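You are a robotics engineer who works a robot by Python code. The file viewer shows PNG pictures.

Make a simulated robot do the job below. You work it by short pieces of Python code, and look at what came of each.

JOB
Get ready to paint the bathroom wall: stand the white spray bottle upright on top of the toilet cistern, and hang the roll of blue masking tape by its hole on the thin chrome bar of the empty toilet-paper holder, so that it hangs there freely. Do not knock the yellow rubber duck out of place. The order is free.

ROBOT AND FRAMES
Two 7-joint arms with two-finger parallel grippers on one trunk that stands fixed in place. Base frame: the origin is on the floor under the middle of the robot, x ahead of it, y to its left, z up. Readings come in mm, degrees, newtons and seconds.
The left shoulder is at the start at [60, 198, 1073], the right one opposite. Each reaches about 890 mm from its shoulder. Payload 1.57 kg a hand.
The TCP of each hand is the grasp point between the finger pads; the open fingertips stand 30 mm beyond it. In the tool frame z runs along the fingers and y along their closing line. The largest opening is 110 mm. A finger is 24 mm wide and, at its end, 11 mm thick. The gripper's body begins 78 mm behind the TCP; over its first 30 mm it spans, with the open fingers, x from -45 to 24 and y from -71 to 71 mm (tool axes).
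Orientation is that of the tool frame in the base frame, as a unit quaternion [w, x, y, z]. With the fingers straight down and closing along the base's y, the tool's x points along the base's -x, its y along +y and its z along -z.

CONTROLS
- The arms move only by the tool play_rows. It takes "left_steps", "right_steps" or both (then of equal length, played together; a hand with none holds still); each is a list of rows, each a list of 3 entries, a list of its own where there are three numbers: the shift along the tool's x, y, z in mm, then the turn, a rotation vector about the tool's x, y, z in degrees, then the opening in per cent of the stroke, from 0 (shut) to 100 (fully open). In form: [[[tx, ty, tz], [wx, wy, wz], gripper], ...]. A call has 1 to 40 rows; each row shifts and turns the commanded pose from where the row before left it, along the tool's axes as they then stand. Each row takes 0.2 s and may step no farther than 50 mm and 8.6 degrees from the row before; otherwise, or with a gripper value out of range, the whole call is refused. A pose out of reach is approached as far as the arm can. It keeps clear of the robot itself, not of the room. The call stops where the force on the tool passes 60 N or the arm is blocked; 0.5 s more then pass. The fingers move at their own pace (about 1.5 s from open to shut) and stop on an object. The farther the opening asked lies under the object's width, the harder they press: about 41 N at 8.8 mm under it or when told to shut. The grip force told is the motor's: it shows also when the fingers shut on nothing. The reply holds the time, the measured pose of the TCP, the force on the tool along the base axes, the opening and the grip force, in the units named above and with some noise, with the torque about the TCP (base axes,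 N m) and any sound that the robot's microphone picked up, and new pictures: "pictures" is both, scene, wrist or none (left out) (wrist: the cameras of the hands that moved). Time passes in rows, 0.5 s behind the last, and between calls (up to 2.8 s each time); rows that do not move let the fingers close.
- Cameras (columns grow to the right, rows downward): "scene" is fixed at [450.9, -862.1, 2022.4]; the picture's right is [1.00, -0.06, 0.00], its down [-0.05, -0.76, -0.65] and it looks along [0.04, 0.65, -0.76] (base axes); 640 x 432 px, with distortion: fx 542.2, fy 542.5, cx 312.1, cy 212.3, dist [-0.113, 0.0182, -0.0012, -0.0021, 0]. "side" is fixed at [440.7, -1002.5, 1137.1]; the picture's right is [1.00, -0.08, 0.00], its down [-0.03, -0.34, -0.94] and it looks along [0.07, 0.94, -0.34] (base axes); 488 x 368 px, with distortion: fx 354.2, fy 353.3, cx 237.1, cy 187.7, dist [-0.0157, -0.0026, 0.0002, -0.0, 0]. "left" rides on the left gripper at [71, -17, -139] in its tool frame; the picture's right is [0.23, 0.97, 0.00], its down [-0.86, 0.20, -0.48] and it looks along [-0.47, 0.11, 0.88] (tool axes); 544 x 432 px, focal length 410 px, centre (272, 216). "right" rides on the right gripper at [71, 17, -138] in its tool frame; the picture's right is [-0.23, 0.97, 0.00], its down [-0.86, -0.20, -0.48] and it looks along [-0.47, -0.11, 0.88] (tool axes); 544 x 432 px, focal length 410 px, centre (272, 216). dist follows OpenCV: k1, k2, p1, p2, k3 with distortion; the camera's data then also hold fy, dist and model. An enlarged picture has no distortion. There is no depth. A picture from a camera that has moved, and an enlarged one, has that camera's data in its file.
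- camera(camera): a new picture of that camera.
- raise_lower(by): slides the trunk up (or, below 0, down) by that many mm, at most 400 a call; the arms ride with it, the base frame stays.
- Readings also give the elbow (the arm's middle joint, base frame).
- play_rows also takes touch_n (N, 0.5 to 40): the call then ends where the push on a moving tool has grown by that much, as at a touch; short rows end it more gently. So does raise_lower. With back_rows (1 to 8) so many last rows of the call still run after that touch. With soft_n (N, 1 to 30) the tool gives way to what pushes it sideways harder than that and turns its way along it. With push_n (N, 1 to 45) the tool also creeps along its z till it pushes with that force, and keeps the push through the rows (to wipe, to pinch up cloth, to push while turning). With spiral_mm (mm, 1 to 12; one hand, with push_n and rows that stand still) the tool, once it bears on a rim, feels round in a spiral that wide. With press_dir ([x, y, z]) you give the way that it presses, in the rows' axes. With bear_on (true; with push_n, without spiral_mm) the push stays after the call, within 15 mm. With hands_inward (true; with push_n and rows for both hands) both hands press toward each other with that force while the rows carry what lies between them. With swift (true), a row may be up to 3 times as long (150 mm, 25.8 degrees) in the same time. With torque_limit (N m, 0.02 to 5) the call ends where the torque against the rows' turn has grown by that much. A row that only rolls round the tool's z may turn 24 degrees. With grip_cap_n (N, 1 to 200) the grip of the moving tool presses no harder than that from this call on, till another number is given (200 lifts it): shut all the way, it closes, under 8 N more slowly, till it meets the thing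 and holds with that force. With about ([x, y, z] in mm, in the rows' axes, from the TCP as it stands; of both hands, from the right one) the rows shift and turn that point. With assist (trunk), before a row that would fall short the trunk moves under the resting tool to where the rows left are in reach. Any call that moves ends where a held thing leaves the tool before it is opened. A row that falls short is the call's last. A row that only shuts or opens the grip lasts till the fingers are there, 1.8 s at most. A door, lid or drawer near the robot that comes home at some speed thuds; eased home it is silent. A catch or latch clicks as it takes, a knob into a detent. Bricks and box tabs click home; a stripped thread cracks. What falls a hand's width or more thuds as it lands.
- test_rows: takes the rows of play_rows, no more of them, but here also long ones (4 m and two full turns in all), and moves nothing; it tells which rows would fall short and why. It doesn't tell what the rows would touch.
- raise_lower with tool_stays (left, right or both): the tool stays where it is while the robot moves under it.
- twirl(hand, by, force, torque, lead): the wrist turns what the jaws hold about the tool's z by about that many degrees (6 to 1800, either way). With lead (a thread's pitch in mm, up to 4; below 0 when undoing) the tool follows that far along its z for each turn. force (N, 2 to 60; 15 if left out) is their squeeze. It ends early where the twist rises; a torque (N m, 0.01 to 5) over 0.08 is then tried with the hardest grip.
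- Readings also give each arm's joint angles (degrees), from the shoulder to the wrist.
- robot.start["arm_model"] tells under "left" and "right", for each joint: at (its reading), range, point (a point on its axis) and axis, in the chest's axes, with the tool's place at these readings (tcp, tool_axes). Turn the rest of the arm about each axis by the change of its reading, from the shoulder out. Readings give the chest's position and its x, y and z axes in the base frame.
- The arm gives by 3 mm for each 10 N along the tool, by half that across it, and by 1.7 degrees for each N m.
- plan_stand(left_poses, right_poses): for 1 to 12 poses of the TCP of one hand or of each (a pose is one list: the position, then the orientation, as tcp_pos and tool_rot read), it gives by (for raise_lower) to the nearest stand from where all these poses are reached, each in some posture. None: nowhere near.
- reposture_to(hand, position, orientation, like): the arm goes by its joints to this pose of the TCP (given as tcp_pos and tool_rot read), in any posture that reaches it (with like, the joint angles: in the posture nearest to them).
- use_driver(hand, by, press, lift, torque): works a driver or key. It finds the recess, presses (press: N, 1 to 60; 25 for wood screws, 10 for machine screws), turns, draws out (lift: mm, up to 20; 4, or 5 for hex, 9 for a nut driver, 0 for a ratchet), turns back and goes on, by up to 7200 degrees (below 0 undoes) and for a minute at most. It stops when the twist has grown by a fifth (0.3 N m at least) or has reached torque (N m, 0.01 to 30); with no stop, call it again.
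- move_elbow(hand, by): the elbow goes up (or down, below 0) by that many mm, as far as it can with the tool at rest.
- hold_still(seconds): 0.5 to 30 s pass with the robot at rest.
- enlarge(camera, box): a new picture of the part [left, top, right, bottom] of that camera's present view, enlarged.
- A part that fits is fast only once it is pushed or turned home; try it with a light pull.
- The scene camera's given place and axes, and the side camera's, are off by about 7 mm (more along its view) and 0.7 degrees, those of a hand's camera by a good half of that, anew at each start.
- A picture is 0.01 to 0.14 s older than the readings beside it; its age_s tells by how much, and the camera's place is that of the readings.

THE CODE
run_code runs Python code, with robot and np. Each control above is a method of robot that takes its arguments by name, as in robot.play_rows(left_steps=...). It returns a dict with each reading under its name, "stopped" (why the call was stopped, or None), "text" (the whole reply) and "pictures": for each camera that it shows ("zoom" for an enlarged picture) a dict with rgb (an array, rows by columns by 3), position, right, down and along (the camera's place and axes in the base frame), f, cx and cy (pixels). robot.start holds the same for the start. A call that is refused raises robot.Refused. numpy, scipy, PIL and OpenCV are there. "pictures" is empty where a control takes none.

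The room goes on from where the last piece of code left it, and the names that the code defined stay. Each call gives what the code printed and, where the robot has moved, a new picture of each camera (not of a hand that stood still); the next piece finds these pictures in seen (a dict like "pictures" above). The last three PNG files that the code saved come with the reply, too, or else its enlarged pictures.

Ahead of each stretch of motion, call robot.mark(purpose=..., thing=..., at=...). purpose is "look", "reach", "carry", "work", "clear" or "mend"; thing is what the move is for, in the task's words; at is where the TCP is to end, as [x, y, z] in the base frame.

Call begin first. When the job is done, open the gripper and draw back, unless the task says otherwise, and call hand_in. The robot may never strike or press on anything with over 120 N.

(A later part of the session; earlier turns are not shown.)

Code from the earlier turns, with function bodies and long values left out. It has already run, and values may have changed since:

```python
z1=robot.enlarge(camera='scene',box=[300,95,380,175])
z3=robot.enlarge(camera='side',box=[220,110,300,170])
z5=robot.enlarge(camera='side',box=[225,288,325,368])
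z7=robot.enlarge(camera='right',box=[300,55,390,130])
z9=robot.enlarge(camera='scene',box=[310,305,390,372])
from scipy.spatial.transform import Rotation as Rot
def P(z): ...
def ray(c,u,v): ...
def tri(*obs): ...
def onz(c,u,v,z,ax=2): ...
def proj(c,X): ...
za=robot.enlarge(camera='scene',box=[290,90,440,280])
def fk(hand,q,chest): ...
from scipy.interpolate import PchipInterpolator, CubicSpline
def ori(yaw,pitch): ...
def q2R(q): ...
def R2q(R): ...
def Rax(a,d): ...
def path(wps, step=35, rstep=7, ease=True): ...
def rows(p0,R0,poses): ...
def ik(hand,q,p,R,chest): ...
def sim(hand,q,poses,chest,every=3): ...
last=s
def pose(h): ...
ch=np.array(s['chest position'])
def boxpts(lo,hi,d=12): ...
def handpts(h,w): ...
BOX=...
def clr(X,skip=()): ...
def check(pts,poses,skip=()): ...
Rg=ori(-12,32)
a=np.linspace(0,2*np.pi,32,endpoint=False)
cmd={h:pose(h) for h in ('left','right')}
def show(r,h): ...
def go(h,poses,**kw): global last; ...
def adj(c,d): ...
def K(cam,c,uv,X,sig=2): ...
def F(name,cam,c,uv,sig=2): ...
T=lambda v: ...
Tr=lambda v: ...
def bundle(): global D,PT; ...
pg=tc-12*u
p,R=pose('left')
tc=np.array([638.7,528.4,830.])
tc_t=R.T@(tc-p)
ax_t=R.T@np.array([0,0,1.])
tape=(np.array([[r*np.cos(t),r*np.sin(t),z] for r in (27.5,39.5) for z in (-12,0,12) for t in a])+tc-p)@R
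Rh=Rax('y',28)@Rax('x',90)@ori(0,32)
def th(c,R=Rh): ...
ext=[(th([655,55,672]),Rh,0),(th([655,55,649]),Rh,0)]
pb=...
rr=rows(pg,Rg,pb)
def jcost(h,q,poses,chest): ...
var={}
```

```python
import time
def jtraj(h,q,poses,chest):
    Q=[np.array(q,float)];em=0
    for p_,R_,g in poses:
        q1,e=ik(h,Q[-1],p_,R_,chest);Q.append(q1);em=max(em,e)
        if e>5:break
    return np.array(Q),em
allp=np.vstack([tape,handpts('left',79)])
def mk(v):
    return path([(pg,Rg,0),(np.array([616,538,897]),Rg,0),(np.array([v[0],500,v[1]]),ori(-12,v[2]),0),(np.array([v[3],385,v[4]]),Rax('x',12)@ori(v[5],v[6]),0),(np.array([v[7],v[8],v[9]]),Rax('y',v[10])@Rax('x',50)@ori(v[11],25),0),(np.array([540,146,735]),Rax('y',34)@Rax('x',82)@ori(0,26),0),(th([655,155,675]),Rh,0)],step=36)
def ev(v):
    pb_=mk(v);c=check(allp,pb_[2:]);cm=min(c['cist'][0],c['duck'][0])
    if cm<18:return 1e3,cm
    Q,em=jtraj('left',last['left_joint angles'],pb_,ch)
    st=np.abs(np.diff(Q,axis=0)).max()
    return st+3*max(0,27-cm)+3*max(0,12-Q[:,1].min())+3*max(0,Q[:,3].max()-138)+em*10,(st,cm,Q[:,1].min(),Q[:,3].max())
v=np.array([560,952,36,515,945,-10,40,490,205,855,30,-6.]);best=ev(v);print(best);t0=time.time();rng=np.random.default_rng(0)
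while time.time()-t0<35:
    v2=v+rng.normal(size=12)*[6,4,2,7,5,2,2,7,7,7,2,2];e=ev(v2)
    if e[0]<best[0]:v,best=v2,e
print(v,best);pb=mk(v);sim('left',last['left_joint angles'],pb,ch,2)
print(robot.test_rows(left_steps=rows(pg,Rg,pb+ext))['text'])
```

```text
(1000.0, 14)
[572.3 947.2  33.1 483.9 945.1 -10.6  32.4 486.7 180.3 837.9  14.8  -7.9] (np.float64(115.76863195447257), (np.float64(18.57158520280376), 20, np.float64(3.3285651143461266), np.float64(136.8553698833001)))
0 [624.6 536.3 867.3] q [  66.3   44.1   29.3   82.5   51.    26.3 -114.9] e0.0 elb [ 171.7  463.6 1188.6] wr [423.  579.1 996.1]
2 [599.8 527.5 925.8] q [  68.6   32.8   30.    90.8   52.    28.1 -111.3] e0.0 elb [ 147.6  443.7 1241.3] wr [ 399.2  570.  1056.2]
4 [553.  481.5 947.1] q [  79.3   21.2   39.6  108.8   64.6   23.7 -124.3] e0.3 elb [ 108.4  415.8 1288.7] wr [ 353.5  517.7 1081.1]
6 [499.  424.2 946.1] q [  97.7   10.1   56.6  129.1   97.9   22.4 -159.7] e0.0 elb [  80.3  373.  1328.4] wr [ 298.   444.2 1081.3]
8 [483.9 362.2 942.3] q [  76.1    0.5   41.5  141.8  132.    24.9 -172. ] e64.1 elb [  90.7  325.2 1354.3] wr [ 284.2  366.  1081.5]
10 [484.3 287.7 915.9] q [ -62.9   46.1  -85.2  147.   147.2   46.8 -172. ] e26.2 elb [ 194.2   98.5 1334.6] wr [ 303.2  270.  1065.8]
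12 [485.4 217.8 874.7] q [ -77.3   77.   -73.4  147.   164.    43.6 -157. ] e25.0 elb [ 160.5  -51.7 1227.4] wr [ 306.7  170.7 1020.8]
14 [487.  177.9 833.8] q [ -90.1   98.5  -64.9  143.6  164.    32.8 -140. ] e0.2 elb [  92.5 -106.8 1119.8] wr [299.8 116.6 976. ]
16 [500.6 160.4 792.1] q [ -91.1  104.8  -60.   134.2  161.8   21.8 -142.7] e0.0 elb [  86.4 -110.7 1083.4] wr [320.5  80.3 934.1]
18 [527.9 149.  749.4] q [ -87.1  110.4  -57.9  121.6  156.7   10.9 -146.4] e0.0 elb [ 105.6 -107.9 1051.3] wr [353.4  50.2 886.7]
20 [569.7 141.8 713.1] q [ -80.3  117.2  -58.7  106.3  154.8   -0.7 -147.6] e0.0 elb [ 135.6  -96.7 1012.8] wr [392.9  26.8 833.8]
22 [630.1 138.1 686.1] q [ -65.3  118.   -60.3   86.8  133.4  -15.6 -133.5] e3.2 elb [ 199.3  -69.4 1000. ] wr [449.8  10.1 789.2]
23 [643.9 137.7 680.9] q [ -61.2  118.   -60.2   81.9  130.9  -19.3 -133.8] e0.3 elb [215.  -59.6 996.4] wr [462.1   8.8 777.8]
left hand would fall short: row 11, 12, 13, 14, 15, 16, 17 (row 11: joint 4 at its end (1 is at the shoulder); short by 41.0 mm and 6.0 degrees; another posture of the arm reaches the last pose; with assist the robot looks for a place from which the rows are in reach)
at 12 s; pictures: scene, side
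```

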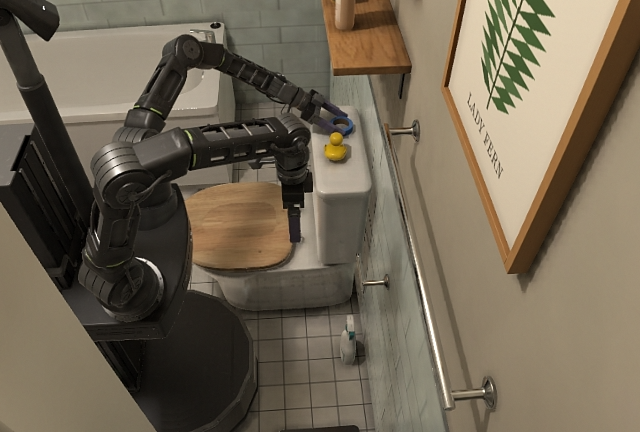

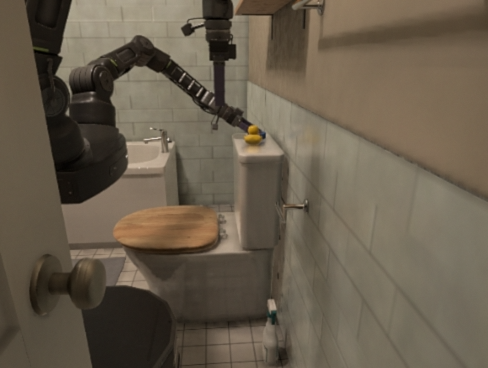

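```python
from scipy.optimize import minimize
q0=np.array(last['left_joint angles'])
pl=np.array([619,537,880.]);qa,_=ik('left',q0,pl,Rg,ch)
qh,_=ik('left',[-12,88,-1,82,55,-70,-132],th([655,155,675]),Rh,ch);print(qa,qh)
sub=allp[::2]
def jp(x,n=24):
    Q=np.vstack([qa,x.reshape(2,7),qh]);cs=CubicSpline([0,1,2,3],Q,bc_type='natural');return cs(np.linspace(0,3,n))
def cost(x):
    Q=jp(x);c=np.sum(np.diff(Q,axis=0)**2)*.02;ps=[];Rs=[]
    for i,q in enumerate(Q):
        p_,R_,_=fk('left',q,ch);ps.append(p_);Rs.append(R_);d=clr(sub@R_.T+p_,('shelf','rail','toilet','post'))
        lim=min(35,22+4*i)
        c+=sum(max(0,lim-d[k])**2 for k in('cist','duck'))*.3+sum(max(0,25-d[k])**2 for k in('bar','wall'))*.3
        c+=max(0,18-q[1])**2+max(0,q[3]-139)**2
    c+=np.sum(np.diff(ps,axis=0)**2)*.002
    Rs=Rot.from_matrix(Rs);c+=np.sum(np.degrees((Rs[:-1].inv()*Rs[1:]).magnitude())**2)*.03
    return c
x0=np.array([[55,15,25,120,48,15,-110],[20,50,20,133,52,-55,-122.]]).ravel()
o=minimize(cost,x0,method='BFGS',options={'maxiter':40});print(o.fun)
Q=jp(o.x)
for q in Q:
    p_,R_,pts=fk('left',q,ch);d=clr(allp@R_.T+p_);print(q,p_,R_[:,2],{k:round(d[k]) for k in ('cist','duck','bar','wall')})
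```

```text
[  66.9   41.8   29.4   84.    51.1   26.9 -114.1] [ -12.1   87.1   -1.4   82.    54.5  -71.2 -130.4]
136.91138525099518
[  66.9   41.8   29.4   84.    51.1   26.9 -114.1] [619. 537. 880.] [ 0.8 -0.2 -0.5] {'cist': 32, 'duck': 27, 'bar': 404, 'wall': 51}
[  70.3   38.5   34.9   88.3   55.6   23.4 -116.5] [623.1 532.2 913.9] [ 0.9 -0.1 -0.5] {'cist': 64, 'duck': 24, 'bar': 416, 'wall': 46}
[  73.4   35.3   40.2   92.5   60.    19.9 -118.9] [625.  522.8 944. ] [ 0.9 -0.1 -0.5] {'cist': 94, 'duck': 29, 'bar': 424, 'wall': 43}
[  76.2   32.2   45.2   96.8   64.2   16.4 -121.1] [625.2 508.  968.3] [ 0.9 -0.1 -0.5] {'cist': 118, 'duck': 47, 'bar': 427, 'wall': 43}
[  78.4   29.2   49.8  101.1   68.1   12.9 -123.1] [623.8 487.2 985.5] [ 0.9 -0.1 -0.5] {'cist': 135, 'duck': 60, 'bar': 422, 'wall': 44}
[  79.7   26.4   53.6  105.4   71.7    9.3 -124.9] [620.8 460.6 994.6] [ 0.9 -0.1 -0.5] {'cist': 144, 'duck': 68, 'bar': 409, 'wall': 48}
[  80.1   23.9   56.7  109.8   74.9    5.7 -126.3] [615.6 429.  995.7] [ 0.9 -0.1 -0.5] {'cist': 146, 'duck': 70, 'bar': 387, 'wall': 54}
[  79.4   21.8   58.8  114.1   77.5    2.1 -127.3] [607.5 393.1 989.4] [ 0.8 -0.1 -0.6] {'cist': 139, 'duck': 63, 'bar': 359, 'wall': 63}
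[  77.2   20.    59.8  118.5   79.5   -1.6 -127.8] [595.5 354.2 976.7] [ 0.8 -0.1 -0.6] {'cist': 124, 'duck': 48, 'bar': 327, 'wall': 75}
[  73.7   18.7   59.5  122.9   80.8   -5.4 -127.8] [579.2 314.4 959.6] [ 0.7 -0.1 -0.7] {'cist': 103, 'duck': 34, 'bar': 294, 'wall': 92}
[  68.9   17.9   58.2  126.9   81.6   -9.2 -127.5] [559.5 277.1 940.5] [ 0.7 -0.1 -0.7] {'cist': 81, 'duck': 34, 'bar': 262, 'wall': 113}
[  63.3   17.8   56.   130.5   81.7  -13.1 -127. ] [538.4 244.3 921.3] [ 0.6 -0.1 -0.8] {'cist': 59, 'duck': 62, 'bar': 236, 'wall': 136}
[  56.9   18.5   53.   133.3   81.4  -17.1 -126.2] [518.3 217.1 902.9] [ 0.6 -0.1 -0.8] {'cist': 44, 'duck': 90, 'bar': 217, 'wall': 157}
[  50.1   20.    49.3  135.1   80.5  -21.3 -125.5] [501.9 195.6 885.5] [ 0.5 -0.1 -0.8] {'cist': 37, 'duck': 114, 'bar': 205, 'wall': 174}
[  43.    22.6   45.2  135.7   79.2  -25.6 -124.9] [491.4 179.2 868.7] [ 0.5 -0.1 -0.9] {'cist': 36, 'duck': 133, 'bar': 195, 'wall': 183}
[  36.    26.2   40.6  134.8   77.5  -30.1 -124.5] [488.8 167.3 851.6] [ 0.5 -0.1 -0.9] {'cist': 35, 'duck': 145, 'bar': 182, 'wall': 185}
[  29.2   31.    35.8  132.2   75.4  -34.8 -124.4] [495.  159.5 832.6] [ 0.5 -0.  -0.9] {'cist': 36, 'duck': 150, 'bar': 165, 'wall': 177}
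[  22.7   36.9   30.8  128.1   73.   -39.7 -124.6] [508.8 155.2 810.3] [ 0.4  0.1 -0.9] {'cist': 38, 'duck': 151, 'bar': 141, 'wall': 163}
[  16.5   43.8   25.7  122.5   70.4  -44.7 -125.2] [527.8 153.8 784.2] [ 0.5  0.1 -0.9] {'cist': 39, 'duck': 152, 'bar': 111, 'wall': 143}
[  10.5   51.5   20.4  115.8   67.5  -49.9 -125.9] [549.6 154.7 755.5] [ 0.5  0.2 -0.9] {'cist': 39, 'duck': 156, 'bar': 80, 'wall': 120}
[   4.7   59.9   15.1  108.2   64.4  -55.1 -126.9] [573.  157.  727.2] [ 0.5  0.3 -0.8] {'cist': 38, 'duck': 166, 'bar': 55, 'wall': 95}
[  -0.9   68.7    9.6   99.8   61.2  -60.4 -128. ] [597.1 157.9 703. ] [ 0.6  0.4 -0.7] {'cist': 42, 'duck': 181, 'bar': 43, 'wall': 70}
[  -6.5   77.8    4.1   91.    57.9  -65.8 -129.2] [621.2 153.3 686.8] [ 0.6  0.5 -0.6] {'cist': 53, 'duck': 196, 'bar': 40, 'wall': 46}
[ -12.1   87.1   -1.4   82.    54.5  -71.2 -130.4] [643.7 137.7 681. ] [ 0.7  0.5 -0.4] {'cist': 76, 'duck': 215, 'bar': 30, 'wall': 26}
at 12 s; pictures: none, as the robot has not moved
```

```python
wp=[(pg,Rg,0),(np.array([623,537,885.]),Rg,0)]+[(*fk('left',q,ch)[:2],0) for q in Q[2:-1]]+[(th([655,155,675]),Rh,0)]
pb=path(wp,step=36)
t=robot.test_rows(left_steps=rows(pg,Rg,pb+ext))['text'];print(len(pb),t,jcost('left',last['left_joint angles'],pb,ch),check(allp,pb[2:]))
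if t=='every row is in reach':
    robot.mark(purpose='carry',thing='roll of blue masking tape',at=[float(x) for x in th([655,55,649])])
    r=go('left',pb)
    zs5=robot.enlarge(camera='side',box=[250,175,330,235]);zt5=robot.enlarge(camera='scene',box=[325,220,405,300])
```

```text
27 every row is in reach (np.float64(8.8), 583, np.float64(0.2), array([   0.9,   88.5,   13.2,   81.9,   41.6,  -80.2, -138.8])) {'wall': (25, 24), 'cist': (35, 13), 'duck': (23, 0), 'bar': (30, 24), 'post': (77, 24)}
clock: 18.2
left_tcp_pos: [643.0, 135.9, 679.4]
left_tool_rot: [0.184, 0.484, 0.681, 0.517]
left_wrist_force: [0.4, 0.3, 0.0]
left_moment: [0.0, 0.02, -0.02]
left_gripper_width: 77.9
left_grip_force: 23.4
left_joint angles: [-12.4, 86.7, -1.5, 82.8, 54.4, -71.5, -130.2]
left_elbow: [365.4, 131.3, 1075.6]
right_tcp_pos: [459.8, -42.7, 1061.7]
right_tool_rot: [-0.001, 0.0, 1.0, 0.001]
right_wrist_force: [-0.4, 0.5, -0.5]
right_moment: [0.01, 0.0, 0.02]
right_gripper_width: 109.9
right_grip_force: 0.0
right_joint angles: [-51.6, 22.1, -27.2, 95.1, -8.5, 74.0, 28.3]
right_elbow: [161.2, -197.4, 1364.3]
left joints allow a turn about the tool's z of: [50.0, -310.0]
trunk travel left (down, up): [-521.0, 69.0]
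chest position: [3.0, -0.1, 1071.5]
chest axes: [[1.0, 0.0, -0.002], [0.0, 1.0, 0.0001], [0.002, -0.0001, 1.0]]
cmd [643.9 137.7 680.9] rot err [ 0.1 -0.  -0.3]
at 18 s; pictures: scene, left, side, 074_zoom.png, 075_zoom.png
```

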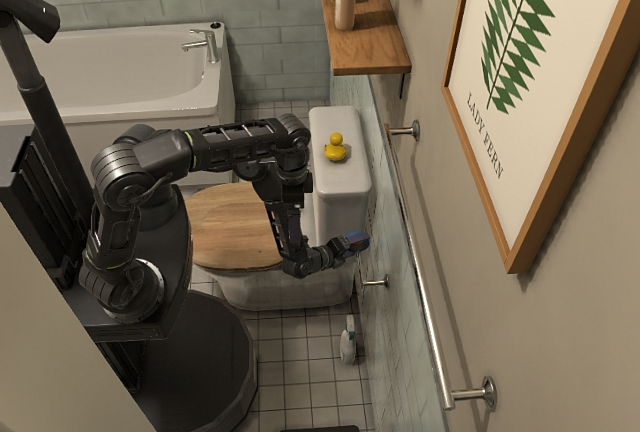

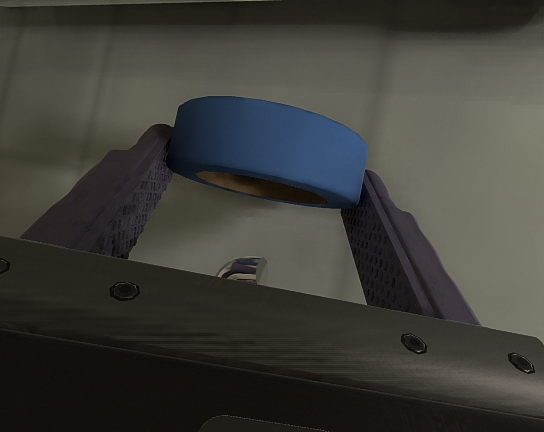

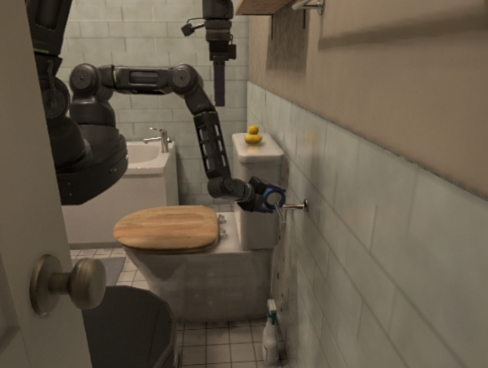

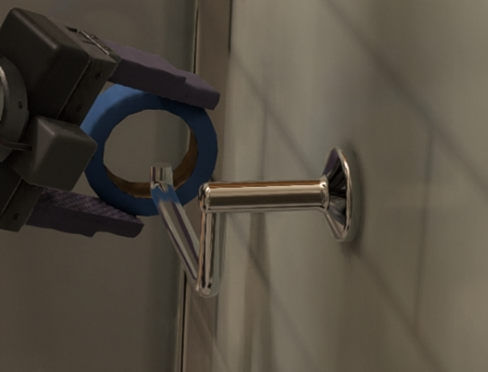

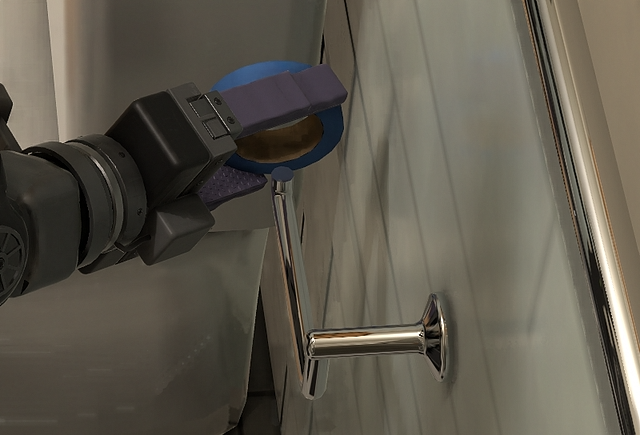

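```python
L5=seen['left'];p,R=pose('left');cc=p+R@tc_t;face=cc+R@ax_t*11.7;print(cc,face)
print('side face',proj(adj(zs5,D['side']),face),'tip',proj(adj(zs5,D['side']),PT['tip']))
print('seen face',onz(adj(zs5,D['side']),151,153,face[1],1))
print('left tip',proj(adj(L5,D['left']),PT['tip']),proj(adj(L5,D['left']),PT['tip']+[0,6,0]))
print('tip',tri((adj(zs5,D['side']),161,167),(adj(zt5,D['scene']),282,174),(adj(L5,D['left']),262,272)))
print('tip bend',onz(adj(zs5,D['side']),162,187,110,1),'bar dia',22/2158*1230, PT['bend'])
```

```text
[654.2 153.1 673.5] [654.1 141.4 673.5]
side face [149.7 158. ] tip [161.8 166.4]
seen face [654.7 141.4 676.5]
left tip [266.5 261.8] [269.4 246.8]
tip (array([654.3, 109.1, 680.8]), array([0.2, 1.6, 1.7]))
tip bend [655.7 110.  668.3] bar dia 12.539388322520852 [654.  -26.3 670.5]
at 18 s; pictures: none, as the robot has not moved
```

```python
pp=path([(*cmd['left'],0),(th([655.5,85,674]),Rh,0),(th([655.5,58,656]),Rh,0)],step=16)
print(check(handpts('left',79),pp),robot.test_rows(left_steps=rows(*cmd['left'],pp))['text'])
r=go('left',pp)
if r['stopped'] is None and np.linalg.norm(r['left_wrist_force'])<3:
    r=go('left',path([(*cmd['left'],0),(th([655.5,58,647.5]),Rh,0)],step=2.5,ease=False),touch_n=2.5)
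zs6=robot.enlarge(camera='side',box=[250,185,330,245]);zt6=robot.enlarge(camera='scene',box=[325,240,405,320])
```

```text
{'wall': (25, 8), 'cist': (87, 0), 'bar': (15, 8), 'post': (20, 8)} every row is in reach
clock: 21.0
left_tcp_pos: [644.4, 40.3, 660.8]
left_tool_rot: [0.185, 0.484, 0.682, 0.517]
left_wrist_force: [-0.4, -0.3, -0.6]
left_moment: [-0.03, 0.04, -0.01]
left_gripper_width: 78.0
left_grip_force: 23.1
left_joint angles: [-25.2, 99.3, -4.5, 63.8, 70.7, -68.6, -136.9]
left_elbow: [329.3, 52.2, 1035.3]
right_tcp_pos: [459.9, -43.1, 1061.6]
right_tool_rot: [-0.001, 0.0, 1.0, 0.001]
right_wrist_force: [-0.1, 0.2, -0.7]
right_moment: [-0.01, 0.0, -0.01]
right_gripper_width: 109.9
right_grip_force: 0.1
right_joint angles: [-51.5, 22.2, -27.2, 95.5, -8.5, 73.5, 28.3]
right_elbow: [161.2, -195.5, 1366.9]
left joints allow a turn about the tool's z of: [30.0, -310.0]
trunk travel left (down, up): [-521.0, 69.0]
chest position: [1.9, -0.3, 1074.4]
chest axes: [[1.0, 0.0, -0.002], [0.0, 1.0, 0.0004], [0.002, -0.0004, 1.0]]
cmd [644.4  40.7 661.9] rot err [-0.  -0.1 -0.3]
clock: 22.5
left_tcp_pos: [642.4, 40.1, 654.3]
left_tool_rot: [0.185, 0.484, 0.682, 0.517]
left_wrist_force: [0.4, -0.3, -1.2]
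left_moment: [-0.03, -0.01, 0.03]
left_gripper_width: 78.0
left_grip_force: 22.9
left_joint angles: [-25.0, 100.4, -4.6, 62.6, 70.6, -68.5, -136.9]
left_elbow: [325.6, 50.6, 1032.5]
right_tcp_pos: [459.9, -43.1, 1061.6]
right_tool_rot: [-0.001, 0.0, 1.0, 0.001]
right_wrist_force: [0.8, 0.2, -0.2]
right_moment: [0.01, -0.03, 0.0]
right_gripper_width: 109.9
right_grip_force: 0.0
right_joint angles: [-51.5, 22.2, -27.2, 95.4, -8.5, 73.5, 28.3]
right_elbow: [161.2, -195.5, 1366.9]
left joints allow a turn about the tool's z of: [30.0, -310.0]
trunk travel left (down, up): [-522.0, 68.0]
chest position: [1.8, -0.3, 1074.4]
chest axes: [[1.0, 0.0, -0.0019], [0.0, 1.0, 0.0004], [0.0019, -0.0004, 1.0]]
stopped in row 4 (left hand): the force on the tool changed by as much as was asked; the commanded pose now lies on the row's line, as far along as the tool got
cmd [642.4  40.1 654.3] rot err [0. 0. 0.]
at 23 s; pictures: scene, left, side, 080_zoom.png, 081_zoom.png
```

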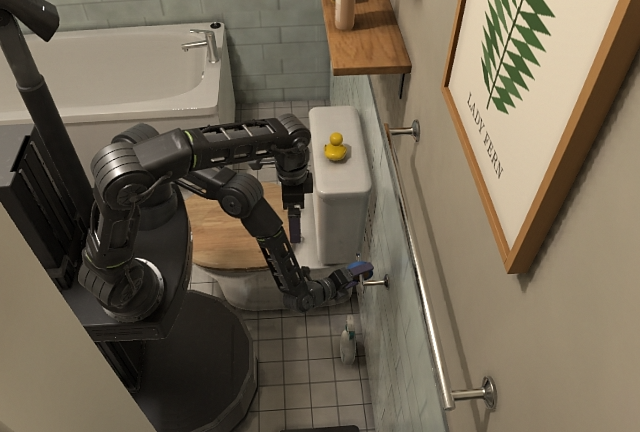

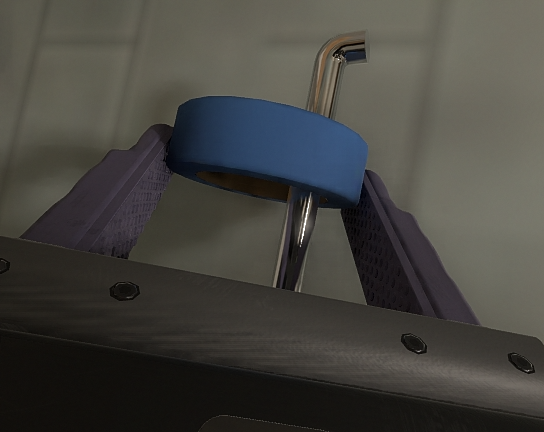

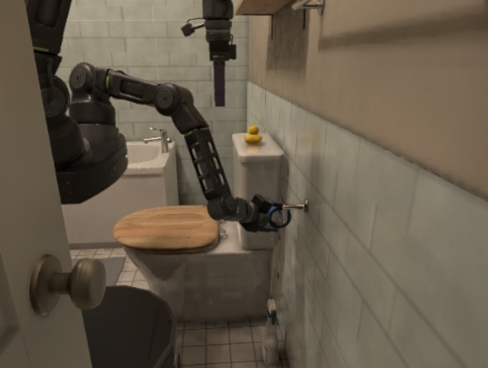

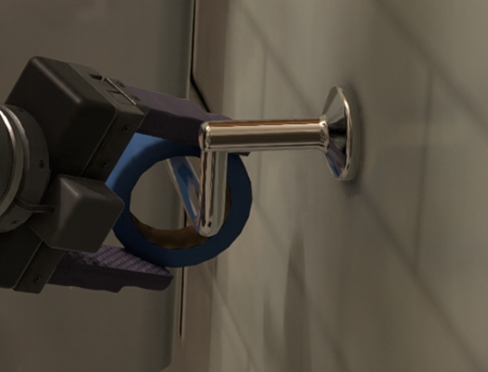

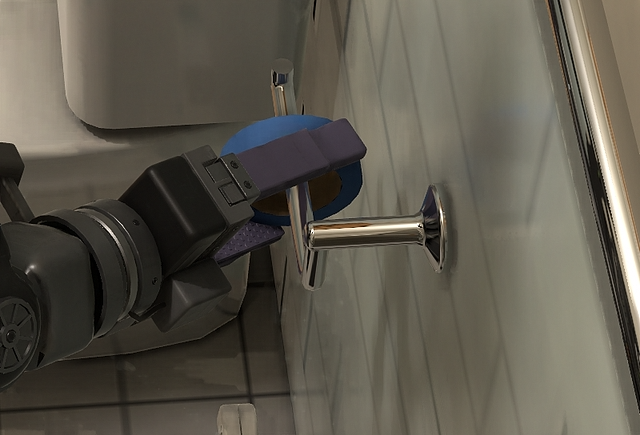

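```python
def joptpath(h,qa,qb,pts,chest,lim=35,keys=('cist','duck','bar','wall','post'),j2min=12,n=20,x0=None):
    def jp(x,n=n):
        cs=CubicSpline([0,1,2,3],np.vstack([qa,x.reshape(2,7),qb]),bc_type='natural');return cs(np.linspace(0,3,n))
    def cost(x):
        Q=jp(x);c=np.sum(np.diff(Q,axis=0)**2)*.02;ps=[];Rs=[]
        for i,q in enumerate(Q):
            p_,R_,_=fk(h,q,chest);ps.append(p_);Rs.append(R_);d=clr(pts@R_.T+p_,[k for k in BOX if k not in keys])
            c+=sum(max(0,lim-d[k])**2 for k in keys)*.3+max(0,j2min-q[1])**2+max(0,q[3]-139)**2+max(0,abs(q[5])-76)**2
        c+=np.sum(np.diff(ps,axis=0)**2)*.004
        Rs=Rot.from_matrix(Rs);return c+np.sum(np.degrees((Rs[:-1].inv()*Rs[1:]).magnitude())**2)*.05
    o=minimize(cost,np.r_[(2*qa+qb)/3,(qa+2*qb)/3] if x0 is None else x0,method='BFGS',options={'maxiter':30})
    return jp(o.x)
ch=np.array(last['chest position'])
pc,Rc=cmd['left'];pw=pc-75*Rc[:,2]
qw,_=ik('left',last['left_joint angles'],pw,Rc,ch)
for qp in ([62,12,36,128,40,20,-110],[70,12,36,125,30,28,-110],[65,12,30,122,30,28,-110],[75,14,45,125,45,25,-120]):
    p_,R_,pts=fk('left',qp,ch);print(qp,p_,R_[:,2],pts[3],pts[5],{k:round(v) for k,v in clr(handpts('left',103)@R_.T+p_+[0,0,-380]).items()})
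```

```text
[62, 12, 36, 128, 40, 20, -110] [491.2 281.4 905.6] [ 0.5 -0.4 -0.8] [ 122.8  365.4 1327.8] [ 360.5  372.6 1089.1] {'wall': 167, 'cist': 0, 'duck': 180, 'shelf': 579, 'rail': 661, 'toilet': 52, 'bar': 251, 'post': 330}
[70, 12, 36, 125, 30, 28, -110] [459.6 329.  893.1] [ 0.5 -0.4 -0.8] [ 112.2  372.9 1325.1] [ 343.8  422.2 1085.3] {'wall': 197, 'cist': 15, 'duck': 196, 'shelf': 588, 'rail': 697, 'toilet': 38, 'bar': 304, 'post': 392}
[65, 12, 30, 122, 30, 28, -110] [471.2 353.5 897. ] [ 0.5 -0.3 -0.8] [ 116.9  371.2 1325.2] [ 350.2  436.  1090.9] {'wall': 186, 'cist': 4, 'duck': 188, 'shelf': 580, 'rail': 698, 'toilet': 40, 'bar': 309, 'post': 403}
[75, 14, 45, 125, 45, 25, -120] [499.6 305.7 921.7] [ 0.6 -0.4 -0.7] [ 110.9  381.  1319.4] [ 355.   407.2 1088.5] {'wall': 157, 'cist': 0, 'duck': 179, 'shelf': 584, 'rail': 681, 'toilet': 67, 'bar': 248, 'post': 336}
at 23 s; pictures: none, as the robot has not moved
```

```python
for qp in ([68,8,25,118,18,42,-100],[65,7,22,118,15,42,-95],[60,6,18,120,12,42,-90],[70,8,22,115,20,42,-100]):
    p_,R_,pts=fk('left',qp,ch);print(qp,p_,R_[:,2],pts[3],pts[5],{k:round(v) for k,v in clr(handpts('left',103)@R_.T+p_+[0,0,-380]).items()})
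qp=np.array([62,5,19,117,15,40,-95.])
Qr=joptpath('left',qw,qp,handpts('left',103)[::2],ch,j2min=4)
for q in Qr[::2].tolist()+[Qr[-1]]:
    p_,R_,pts=fk('left',q,ch);d=clr(handpts('left',103)@R_.T+p_);print(np.array(q),p_,R_[:,2],{k:round(d[k]) for k in ('cist','duck','bar','post')})
print({k:round(v) for k,v in clr(handpts('left',103)@R_.T+p_+[0,0,-380]).items()})
pr_=path([(pc,Rc,93),(pc-40*Rc[:,2],Rc,93),(pw,Rc,93)]+[(*fk('left',q,ch)[:2],93) for q in Qr[1:]],step=38)
print(len(pr_),check(handpts('left',103),[(pc,Rc,93)]+pr_),robot.test_rows(left_steps=rows(pc,Rc,pr_))['text'])
```

```text
[68, 8, 25, 118, 18, 42, -100] [410.6 403.  904.2] [ 0.4 -0.3 -0.9] [ 102.9  360.  1335.4] [ 324.3  486.9 1115.3] {'wall': 250, 'cist': 68, 'duck': 206, 'shelf': 566, 'rail': 723, 'toilet': 50, 'bar': 373, 'post': 469}
[65, 7, 22, 118, 15, 42, -95] [404.2 410.  904.4] [ 0.3 -0.3 -0.9] [ 102.7  355.1 1338.4] [ 324.3  486.  1120.9] {'wall': 259, 'cist': 77, 'duck': 204, 'shelf': 560, 'rail': 717, 'toilet': 49, 'bar': 376, 'post': 476}
[60, 6, 18, 120, 12, 42, -90] [392.6 398.7 898.9] [ 0.3 -0.3 -0.9] [ 103.4  349.3 1341.7] [ 324.7  473.4 1119.9] {'wall': 273, 'cist': 91, 'duck': 202, 'shelf': 561, 'rail': 708, 'toilet': 42, 'bar': 372, 'post': 474}
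[70, 8, 22, 115, 20, 42, -100] [404.1 449.5 907.6] [ 0.4 -0.3 -0.9] [  99.3  362.5 1334.3] [ 306.7  518.4 1119.3] {'wall': 261, 'cist': 79, 'duck': 226, 'shelf': 569, 'rail': 746, 'toilet': 55, 'bar': 403, 'post': 502}
[ -31.2   95.3   -0.4   74.5   73.4  -75.3 -132.1] [586.    0.7 684.1] [ 0.8  0.5 -0.4] {'cist': 216, 'duck': 340, 'bar': 35, 'post': 23}
[ -15.8   77.5   11.7   86.    81.7  -67.  -140.5] [579.6  44.1 709.9] [ 0.5  0.5 -0.7] {'cist': 153, 'duck': 278, 'bar': 43, 'post': 76}
[  -0.2   60.8   23.6   97.    88.9  -58.9 -149.1] [578.8  74.6 770. ] [ 0.4  0.3 -0.9] {'cist': 115, 'duck': 231, 'bar': 88, 'post': 106}
[  16.2   46.2   35.2  107.2   94.1  -50.9 -158.1] [577.4 115.9 838.6] [ 0.4  0.1 -0.9] {'cist': 76, 'duck': 186, 'bar': 145, 'post': 143}
[  33.3   34.6   45.9  115.9   96.3  -42.9 -167.2] [568.2 168.5 889.4] [ 0.4  0.  -0.9] {'cist': 67, 'duck': 136, 'bar': 193, 'post': 207}
[  49.3   25.9   53.9  122.5   94.2  -34.1 -173.4] [557.9 223.4 917.4] [ 0.5 -0.  -0.8] {'cist': 62, 'duck': 88, 'bar': 227, 'post': 265}
[  61.5   19.3   56.8  126.4   86.4  -22.9 -172.4] [554.6 274.3 932. ] [ 0.6 -0.  -0.8] {'cist': 54, 'duck': 56, 'bar': 254, 'post': 311}
[  67.5   14.2   52.5  126.7   71.8   -8.2 -160.4] [556.4 317.1 943.3] [ 0.7 -0.  -0.7] {'cist': 62, 'duck': 50, 'bar': 280, 'post': 347}
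[  67.6   10.1   41.7  124.    51.4    9.7 -138.3] [538.6 353.1 945.3] [ 0.7 -0.1 -0.7] {'cist': 73, 'duck': 47, 'bar': 311, 'post': 381}
[  64.3    6.6   27.   119.5   27.5   29.7 -110.1] [471.6 398.4 928.9] [ 0.5 -0.2 -0.8] {'cist': 93, 'duck': 43, 'bar': 366, 'post': 439}
[ 62.   5.  19. 117.  15.  40. -95.] [414.5 430.4 919.5] [ 0.4 -0.2 -0.9] {'cist': 105, 'duck': 96, 'bar': 415, 'post': 488}
{'wall': 249, 'cist': 67, 'duck': 200, 'shelf': 545, 'rail': 707, 'toilet': 65, 'bar': 379, 'post': 483}
24 {'wall': (21, 0), 'cist': (53, 16), 'duck': (34, 20), 'bar': (19, 0), 'post': (19, 0)} left hand would fall short: row 8, 9, 10, 11, 12, 13, 14 (row 8: the arm would meet the other arm; short by 11.0 mm and 3.0 degrees; another posture of the arm reaches the last pose; with assist the robot looks for a place from which the rows are in reach)
at 23 s; pictures: scene, side
```

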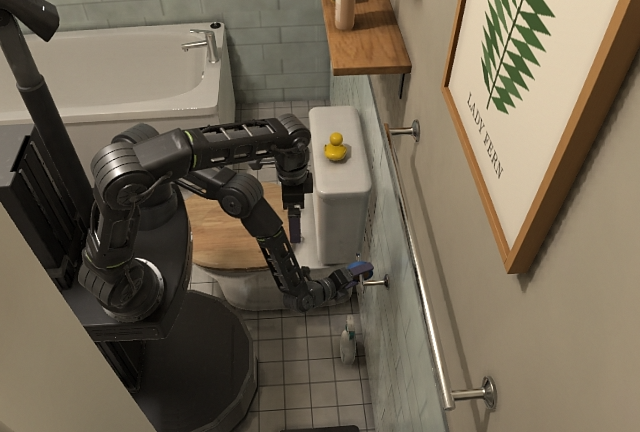

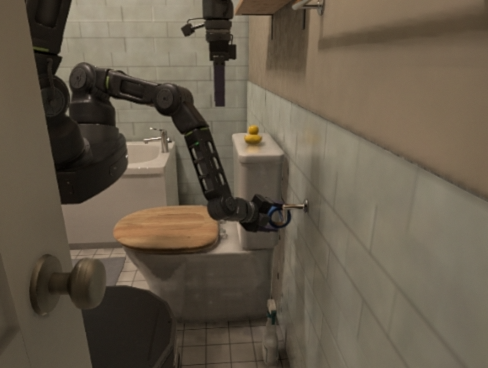

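```python
def jway(h,Qs,chest,n=22):
    Qs=np.array(Qs,float);t=np.r_[0,np.cumsum(np.linalg.norm(np.diff(Qs,axis=0),axis=1))]
    return CubicSpline(t,Qs,bc_type='natural')(np.linspace(0,t[-1],n))
qp=np.array([64,4,21,115,22,40,-100.])
Qr=jway('left',[qw,[-3,66,8,108,68,-58,-128],[28,33,28,135,60,-22,-120],[52,13,28,132,40,14,-108],qp],ch)
for q in Qr[::2].tolist()+[Qr[-1]]:
    p_,R_,pts=fk('left',q,ch);d=clr(handpts('left',103)@R_.T+p_);print(np.array(q),p_,R_[:,2],{k:round(d[k]) for k in ('cist','duck','bar','post')})
print({k:round(v) for k,v in clr(handpts('left',103)@R_.T+p_+[0,0,-380]).items()})
pr_=path([(pc,Rc,93),(pc-40*Rc[:,2],Rc,93),(pw,Rc,93)]+[(*fk('left',q,ch)[:2],93) for q in Qr[1:]],step=36)
print(len(pr_),check(handpts('left',103),[(pc,Rc,93)]+pr_),robot.test_rows(left_steps=rows(pc,Rc,pr_))['text'],jcost('left',last['left_joint angles'],pr_,ch))
tw=tape@Rc.T+pc
from scipy.spatial import cKDTree
kt=cKDTree(tw);print([round(kt.query(handpts('left',103)@R_.T+p_)[0].min()) for p_,R_,_ in pr_])
```

```text
[ -31.2   95.3   -0.4   74.5   73.4  -75.3 -132.1] [586.    0.7 684.1] [ 0.8  0.5 -0.4] {'cist': 216, 'duck': 340, 'bar': 35, 'post': 23}
[ -20.6   84.5    1.7   87.2   71.2  -69.7 -130.6] [581.4  76.  681.7] [ 0.6  0.5 -0.5] {'cist': 132, 'duck': 263, 'bar': 26, 'post': 75}
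[ -10.2   73.7    4.7   99.5   69.2  -63.4 -129.1] [557.1 134.3 683.2] [ 0.5  0.5 -0.7] {'cist': 65, 'duck': 207, 'bar': 55, 'post': 122}
[  -0.3   63.1    9.6  111.1   67.6  -55.7 -127.5] [523.3 158.8 693.6] [ 0.4  0.4 -0.8] {'cist': 34, 'duck': 175, 'bar': 99, 'post': 171}
[   9.2   52.6   16.2  121.4   66.2  -46.  -125.7] [494.2 150.5 719.4] [ 0.4  0.2 -0.9] {'cist': 39, 'duck': 170, 'bar': 121, 'post': 207}
[  18.5   42.5   23.   129.7   64.   -34.7 -123.3] [476.3 134.7 758.2] [ 0.4 -0.  -0.9] {'cist': 57, 'duck': 175, 'bar': 140, 'post': 214}
[  28.1   32.9   28.   135.    60.   -21.9 -120. ] [469.6 134.3 799. ] [ 0.4 -0.2 -0.9] {'cist': 58, 'duck': 168, 'bar': 165, 'post': 220}
[  38.    24.1   30.   136.8   53.4   -8.1 -115.6] [471.2 163.9 832.8] [ 0.5 -0.3 -0.8] {'cist': 38, 'duck': 140, 'bar': 197, 'post': 241}
[  47.4   16.5   29.3  134.8   45.     6.2 -110.6] [474.2 220.4 861. ] [ 0.5 -0.3 -0.8] {'cist': 23, 'duck': 92, 'bar': 241, 'post': 280}
[  55.2   10.6   26.7  128.9   35.9   20.1 -106. ] [472.8 298.  890.1] [ 0.5 -0.3 -0.8] {'cist': 48, 'duck': 40, 'bar': 293, 'post': 344}
[  61.3    6.    23.   120.    26.7   33.4 -101.9] [456.8 390.2 925.3] [ 0.5 -0.3 -0.8] {'cist': 88, 'duck': 53, 'bar': 368, 'post': 436}
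[  64.    4.   21.  115.   22.   40. -100.] [438.4 438.3 945.5] [ 0.5 -0.2 -0.9] {'cist': 116, 'duck': 83, 'bar': 417, 'post': 490}
{'wall': 224, 'cist': 42, 'duck': 179, 'shelf': 530, 'rail': 702, 'toilet': 88, 'bar': 363, 'post': 469}
25 {'wall': (21, 0), 'cist': (20, 17), 'duck': (36, 20), 'bar': (19, 0), 'post': (19, 0)} every row is in reach (np.float64(13.4), 565, np.float64(0.2), array([ 64.9,   4. ,  21.9, 115. ,  21.9,  40. , -99.9]))
[12, 23, 39, 23, 30, 61, 93, 117, 129, 135, 139, 144, 154, 170, 195, 223, 244, 265, 288, 313, 341, 372, 404, 427, 439]
at 23 s; pictures: scene, side
```

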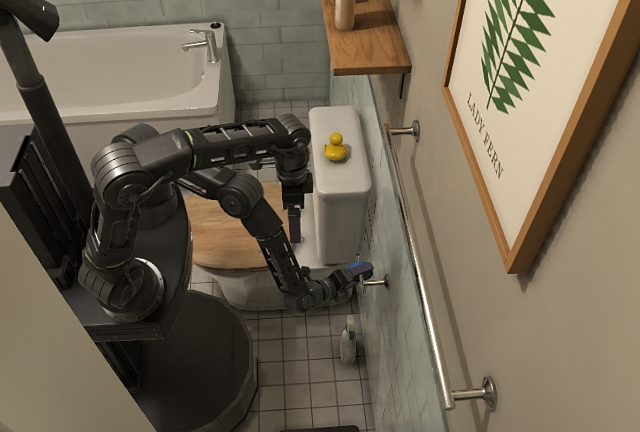

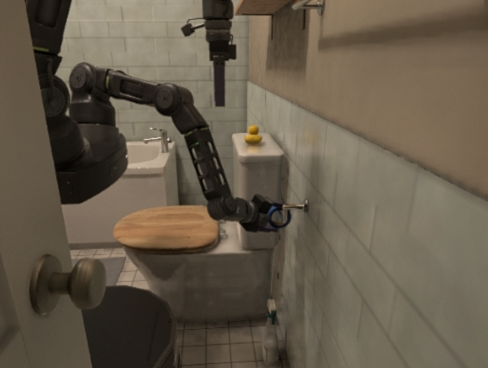

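```python
Rq=lambda i:fk('left',Qr[i],ch)[1]
park=np.array([420,440,945.])
pr_=path([(pc,Rc,93),(pc-40*Rc[:,2],Rc,93),(pw,Rc,93),(np.array([535,80,698]),Rq(4),93),(np.array([468,145,785]),Rq(11),93),(np.array([452,270,880]),Rq(17),93),(park,Rq(-1),93)],step=36)
t=robot.test_rows(left_steps=rows(pc,Rc,pr_))['text'];c=check(handpts('left',103),pr_);jc=jcost('left',last['left_joint angles'],pr_,ch)
print(len(pr_),c,t,jc,[round(kt.query(handpts('left',103)@R_.T+p_)[0].min()) for p_,R_,_ in pr_])
if t=='every row is in reach' and c['cist'][0]>=28 and jc[0]<25:
    robot.mark(purpose='clear',thing='roll of blue masking tape',at=park.tolist())
    r=go('left',[(pc,Rc,93)]+pr_)
    zs7=robot.enlarge(camera='side',box=[250,185,330,245]);zt7=robot.enlarge(camera='scene',box=[320,245,420,375]);zr7=robot.enlarge(camera='right',box=[280,50,480,270])
```

```text
23 {'wall': (35, 0), 'cist': (22, 14), 'duck': (62, 17), 'bar': (19, 0), 'post': (22, 1)} every row is in reach (np.float64(14.2), 573, np.float64(0.3), array([  59.5,    1.7,   13.7,  117.4,   24.8,   40.9, -104.3])) [12, 23, 43, 38, 42, 59, 77, 95, 112, 130, 147, 165, 187, 216, 243, 272, 301, 328, 356, 386, 416, 438, 449]
at 23 s; pictures: scene, side
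```

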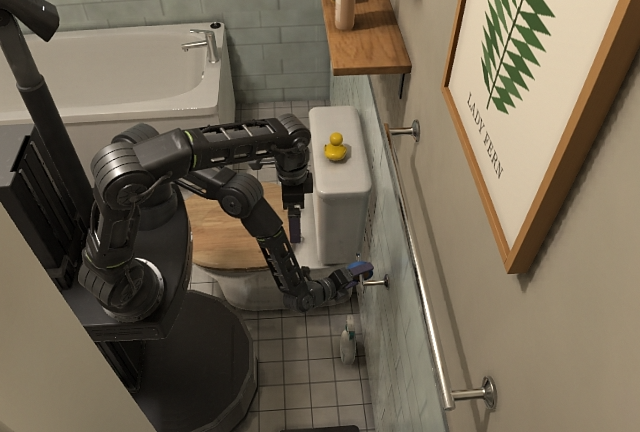

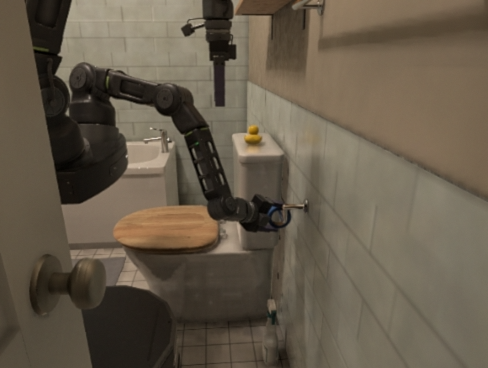

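```python
pr_=path([(pc,Rc,93),(pc-40*Rc[:,2],Rc,93),(pw,Rc,93),(np.array([535,75,700]),Rq(4),93),(np.array([464,138,795]),Rq(11),93),(np.array([450,262,888]),Rq(17),93),(park,Rq(-1),93)],step=36)
t=robot.test_rows(left_steps=rows(pc,Rc,pr_))['text'];c=check(handpts('left',103),pr_);jc=jcost('left',last['left_joint angles'],pr_,ch)
print(len(pr_),c,t,jc)
if t=='every row is in reach' and c['cist'][0]>=26 and jc[0]<25:
    robot.mark(purpose='clear',thing='roll of blue masking tape',at=park.tolist())
    r=go('left',[(pc,Rc,93)]+pr_)
    zs7=robot.enlarge(camera='side',box=[250,185,330,245]);zt7=robot.enlarge(camera='scene',box=[320,245,420,375]);zr7=robot.enlarge(camera='right',box=[280,50,480,270])
```

```text
23 {'wall': (35, 0), 'cist': (32, 14), 'duck': (65, 17), 'bar': (19, 0), 'post': (22, 1)} every row is in reach (np.float64(10.0), 542, np.float64(0.3), array([  46.2,    1.6,    0.2,  117.4,   25.4,   41. , -104.8]))
clock: 28.7
left_tcp_pos: [418.3, 438.4, 944.9]
left_tool_rot: [0.268, 0.307, 0.912, -0.04]
left_wrist_force: [0.0, -0.4, 0.1]
left_moment: [-0.02, -0.03, -0.01]
left_gripper_width: 102.1
left_grip_force: 0.1
left_joint angles: [51.8, 1.1, 6.0, 118.1, 25.8, 40.9, -104.9]
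left_elbow: [86.6, 330.5, 1354.8]
right_tcp_pos: [461.0, -40.2, 1062.2]
right_tool_rot: [-0.001, 0.0, 1.0, 0.0]
right_wrist_force: [-0.1, 0.2, -0.2]
right_moment: [0.01, 0.02, -0.01]
right_gripper_width: 109.9
right_grip_force: 0.0
right_joint angles: [-51.3, 22.4, -27.2, 95.3, -8.4, 73.4, 28.1]
right_elbow: [167.3, -191.9, 1364.9]
left joints allow a turn about the tool's z of: [60.0, -270.0]
trunk travel left (down, up): [-522.0, 68.0]
chest position: [1.7, 0.9, 1075.2]
chest axes: [[1.0, 0.0, -0.0011], [0.0, 1.0, -0.001], [0.0011, 0.001, 1.0]]
cmd [420. 440. 945.] rot err [-0.2 -0.1  0.2]
at 29 s; pictures: scene, left, side, 091_zoom.png, 092_zoom.png, 093_zoom.png
```

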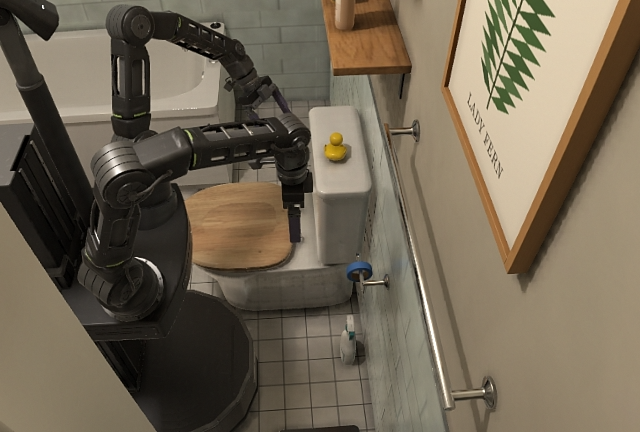

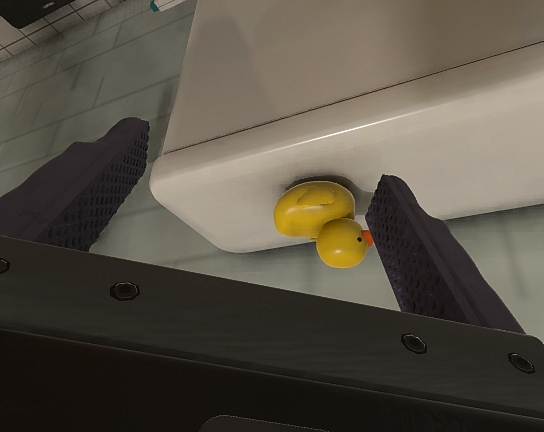

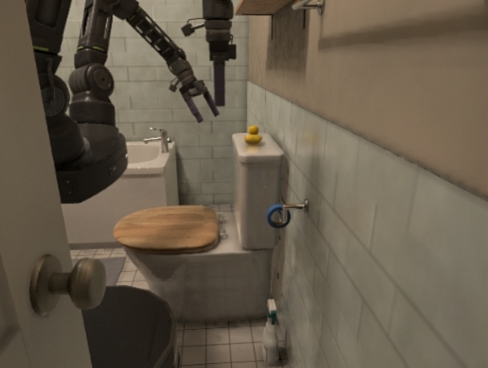

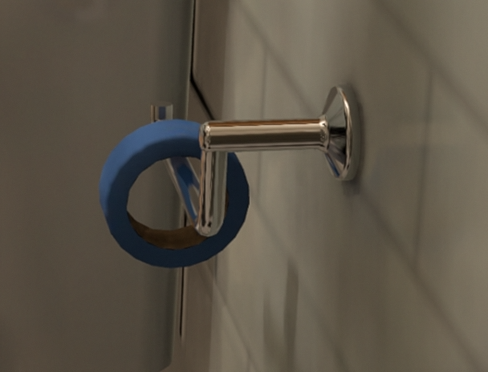

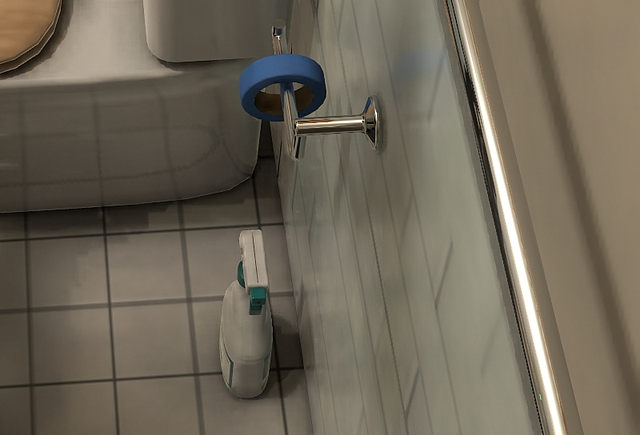

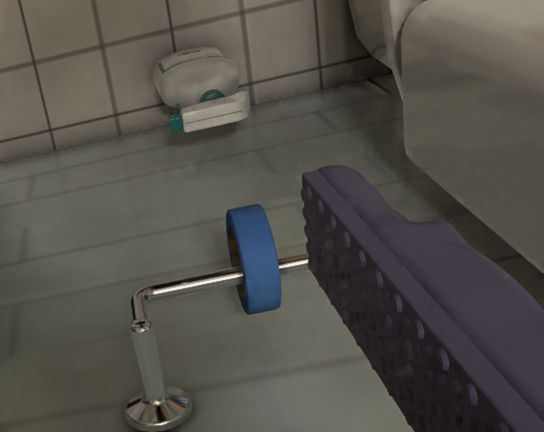

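```python
L6=adj(seen['left'],D['left'])
print('duck head',tri((L6,342,243),(adj(z1,D['scene']),298,240),(adj(z3,D['side']),205,125)))
print('duck tail',onz(L6,274,216,840),'near edge',[onz(L6,*uv,815) for uv in [(160,203),(190,228),(218,249)]],'back',onz(L6,270,249,815),onz(L6,500,211,815))
A=lambda c,k:adj(c,D[k])
print('cist',[onz(A(za,'scene'),*uv,818) for uv in [(214,234),(327,229),(270,234)]])
print('collar',tri((A(z5,'side'),224,112),(A(z9,'scene'),315,140),(A(z7,'right'),298,268)))
for nm,uv,yy in [('head front bottom',(237,128),62),('trigger tip',(235,170),58),('collar top',(208,108),103),('collar bot',(208,128),103),('body L',(186,290),92),('body R',(259,290),92),('hL',(222,108),62),('hR',(251,108),62)]:print(nm,onz(A(z5,'side'),*uv,yy,1))
print('body ends',onz(A(z7,'right'),123,200,90),onz(A(z7,'right'),375,190,90),'collar',onz(A(z7,'right'),259,268,225),onz(A(z7,'right'),336,255,225),'head',onz(A(z7,'right'),208,325,262),onz(A(z7,'right'),405,280,250))
ch=np.array(last['chest position']);c2=ch+[0,0,-360]
pr,Rr=pose('right');pr=pr+[0,0,-360]
Rb=ori(72,42);pbt=np.array([648,90,262.]);preb=pbt-110*Rb[:,2]+[-15,0,10]
pp=path([(pr,Rr,100),(preb,Rb,62),(pbt,Rb,62)],step=40)
sim('right',last['right_joint angles'],pp,c2)
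print(check(handpts('right',68),pp),robot.test_rows(right_steps=rows(pr,Rr,pp))['text'])
```

```text
duck head (array([609.9, 417.5, 872.1]), array([1.9, 1.1, 0.9]))
duck tail [594.3 359.4 840. ] near edge [array([568.6, 246.1, 815. ]), array([624.1, 243.7, 815. ]), array([682.2, 244.5, 815. ])] back [704.7 303.5 815. ] [706.  550.4 815. ]
cist [array([543.3, 244.8, 818. ]), array([695.1, 243. , 818. ]), array([618. , 239.4, 818. ])]
collar (array([647.8, 103.2, 223.3]), array([0.5, 2.3, 2.4]))
head front bottom [651.   62.  241.4]
trigger tip [649.9  58.  203. ]
collar top [634.1 103.  229. ]
collar bot [634.7 103.  208.6]
body L [618.   92.   47.3]
body R [682.1  92.   42.4]
hL [638.2  62.  262. ]
hR [661.8  62.  260.4]
body ends [632.1  46.4  90. ] [654.  159.2  90. ] collar [641.4  87.  225. ] [643.3 118.3 225. ] head [649.2  59.9 262. ] [652.7 140.1 250. ]
0 [466.5 -40.1 687. ] q [-50.3  22.6 -26.8  97.6  -8.3  68.9  25.1] e0.0 elb [ 167.8 -194.8 1006.4] wr [459.9 -45.4 929.9]
3 [498.8 -36.3 602. ] q [-40.9  24.5 -23.  108.9  -5.1  42.9   3.7] e0.1 elb [ 189.2 -203.1  997.6] wr [458.1 -77.5 838. ]
6 [534.2 -26.2 514.5] q [-17.1  32.9  -5.9 112.    3.3  20.4 -28.5] e0.2 elb [ 250.4 -229.7  958.7] wr [ 471.3 -111.7  733.2]
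9 [570.7 -10.  428.9] q [ 12.7  51.3  18.7 103.5  -0.7  10.8 -58.3] e0.1 elb [ 318.4 -299.3  855.5] wr [ 502.6 -141.2  621.8]
12 [608.1  12.5 344.8] q [ 28.6  77.9  34.5  81.4 -13.1  20.  -83.9] e0.2 elb [ 340.4 -332.3  704.3] wr [ 552.  -159.2  507.4]
15 [643.3  79.4 271.4] q [ 17.9  97.6  35.3  53.7 -13.4  25.3 -86.5] e0.1 elb [ 354.  -243.   624.8] wr [587.3 -92.3 434. ]
16 [648.  90. 262.] q [ 15.8 101.   36.   48.1 -13.3  27.  -87.1] e0.1 elb [ 352.3 -225.2  612.9] wr [592.1 -81.7 424.6]
{'wall': (18, 16), 'toilet': (107, 16), 'bar': (100, 5), 'post': (94, 5)} every row is in reach
at 29 s; pictures: scene, side
```

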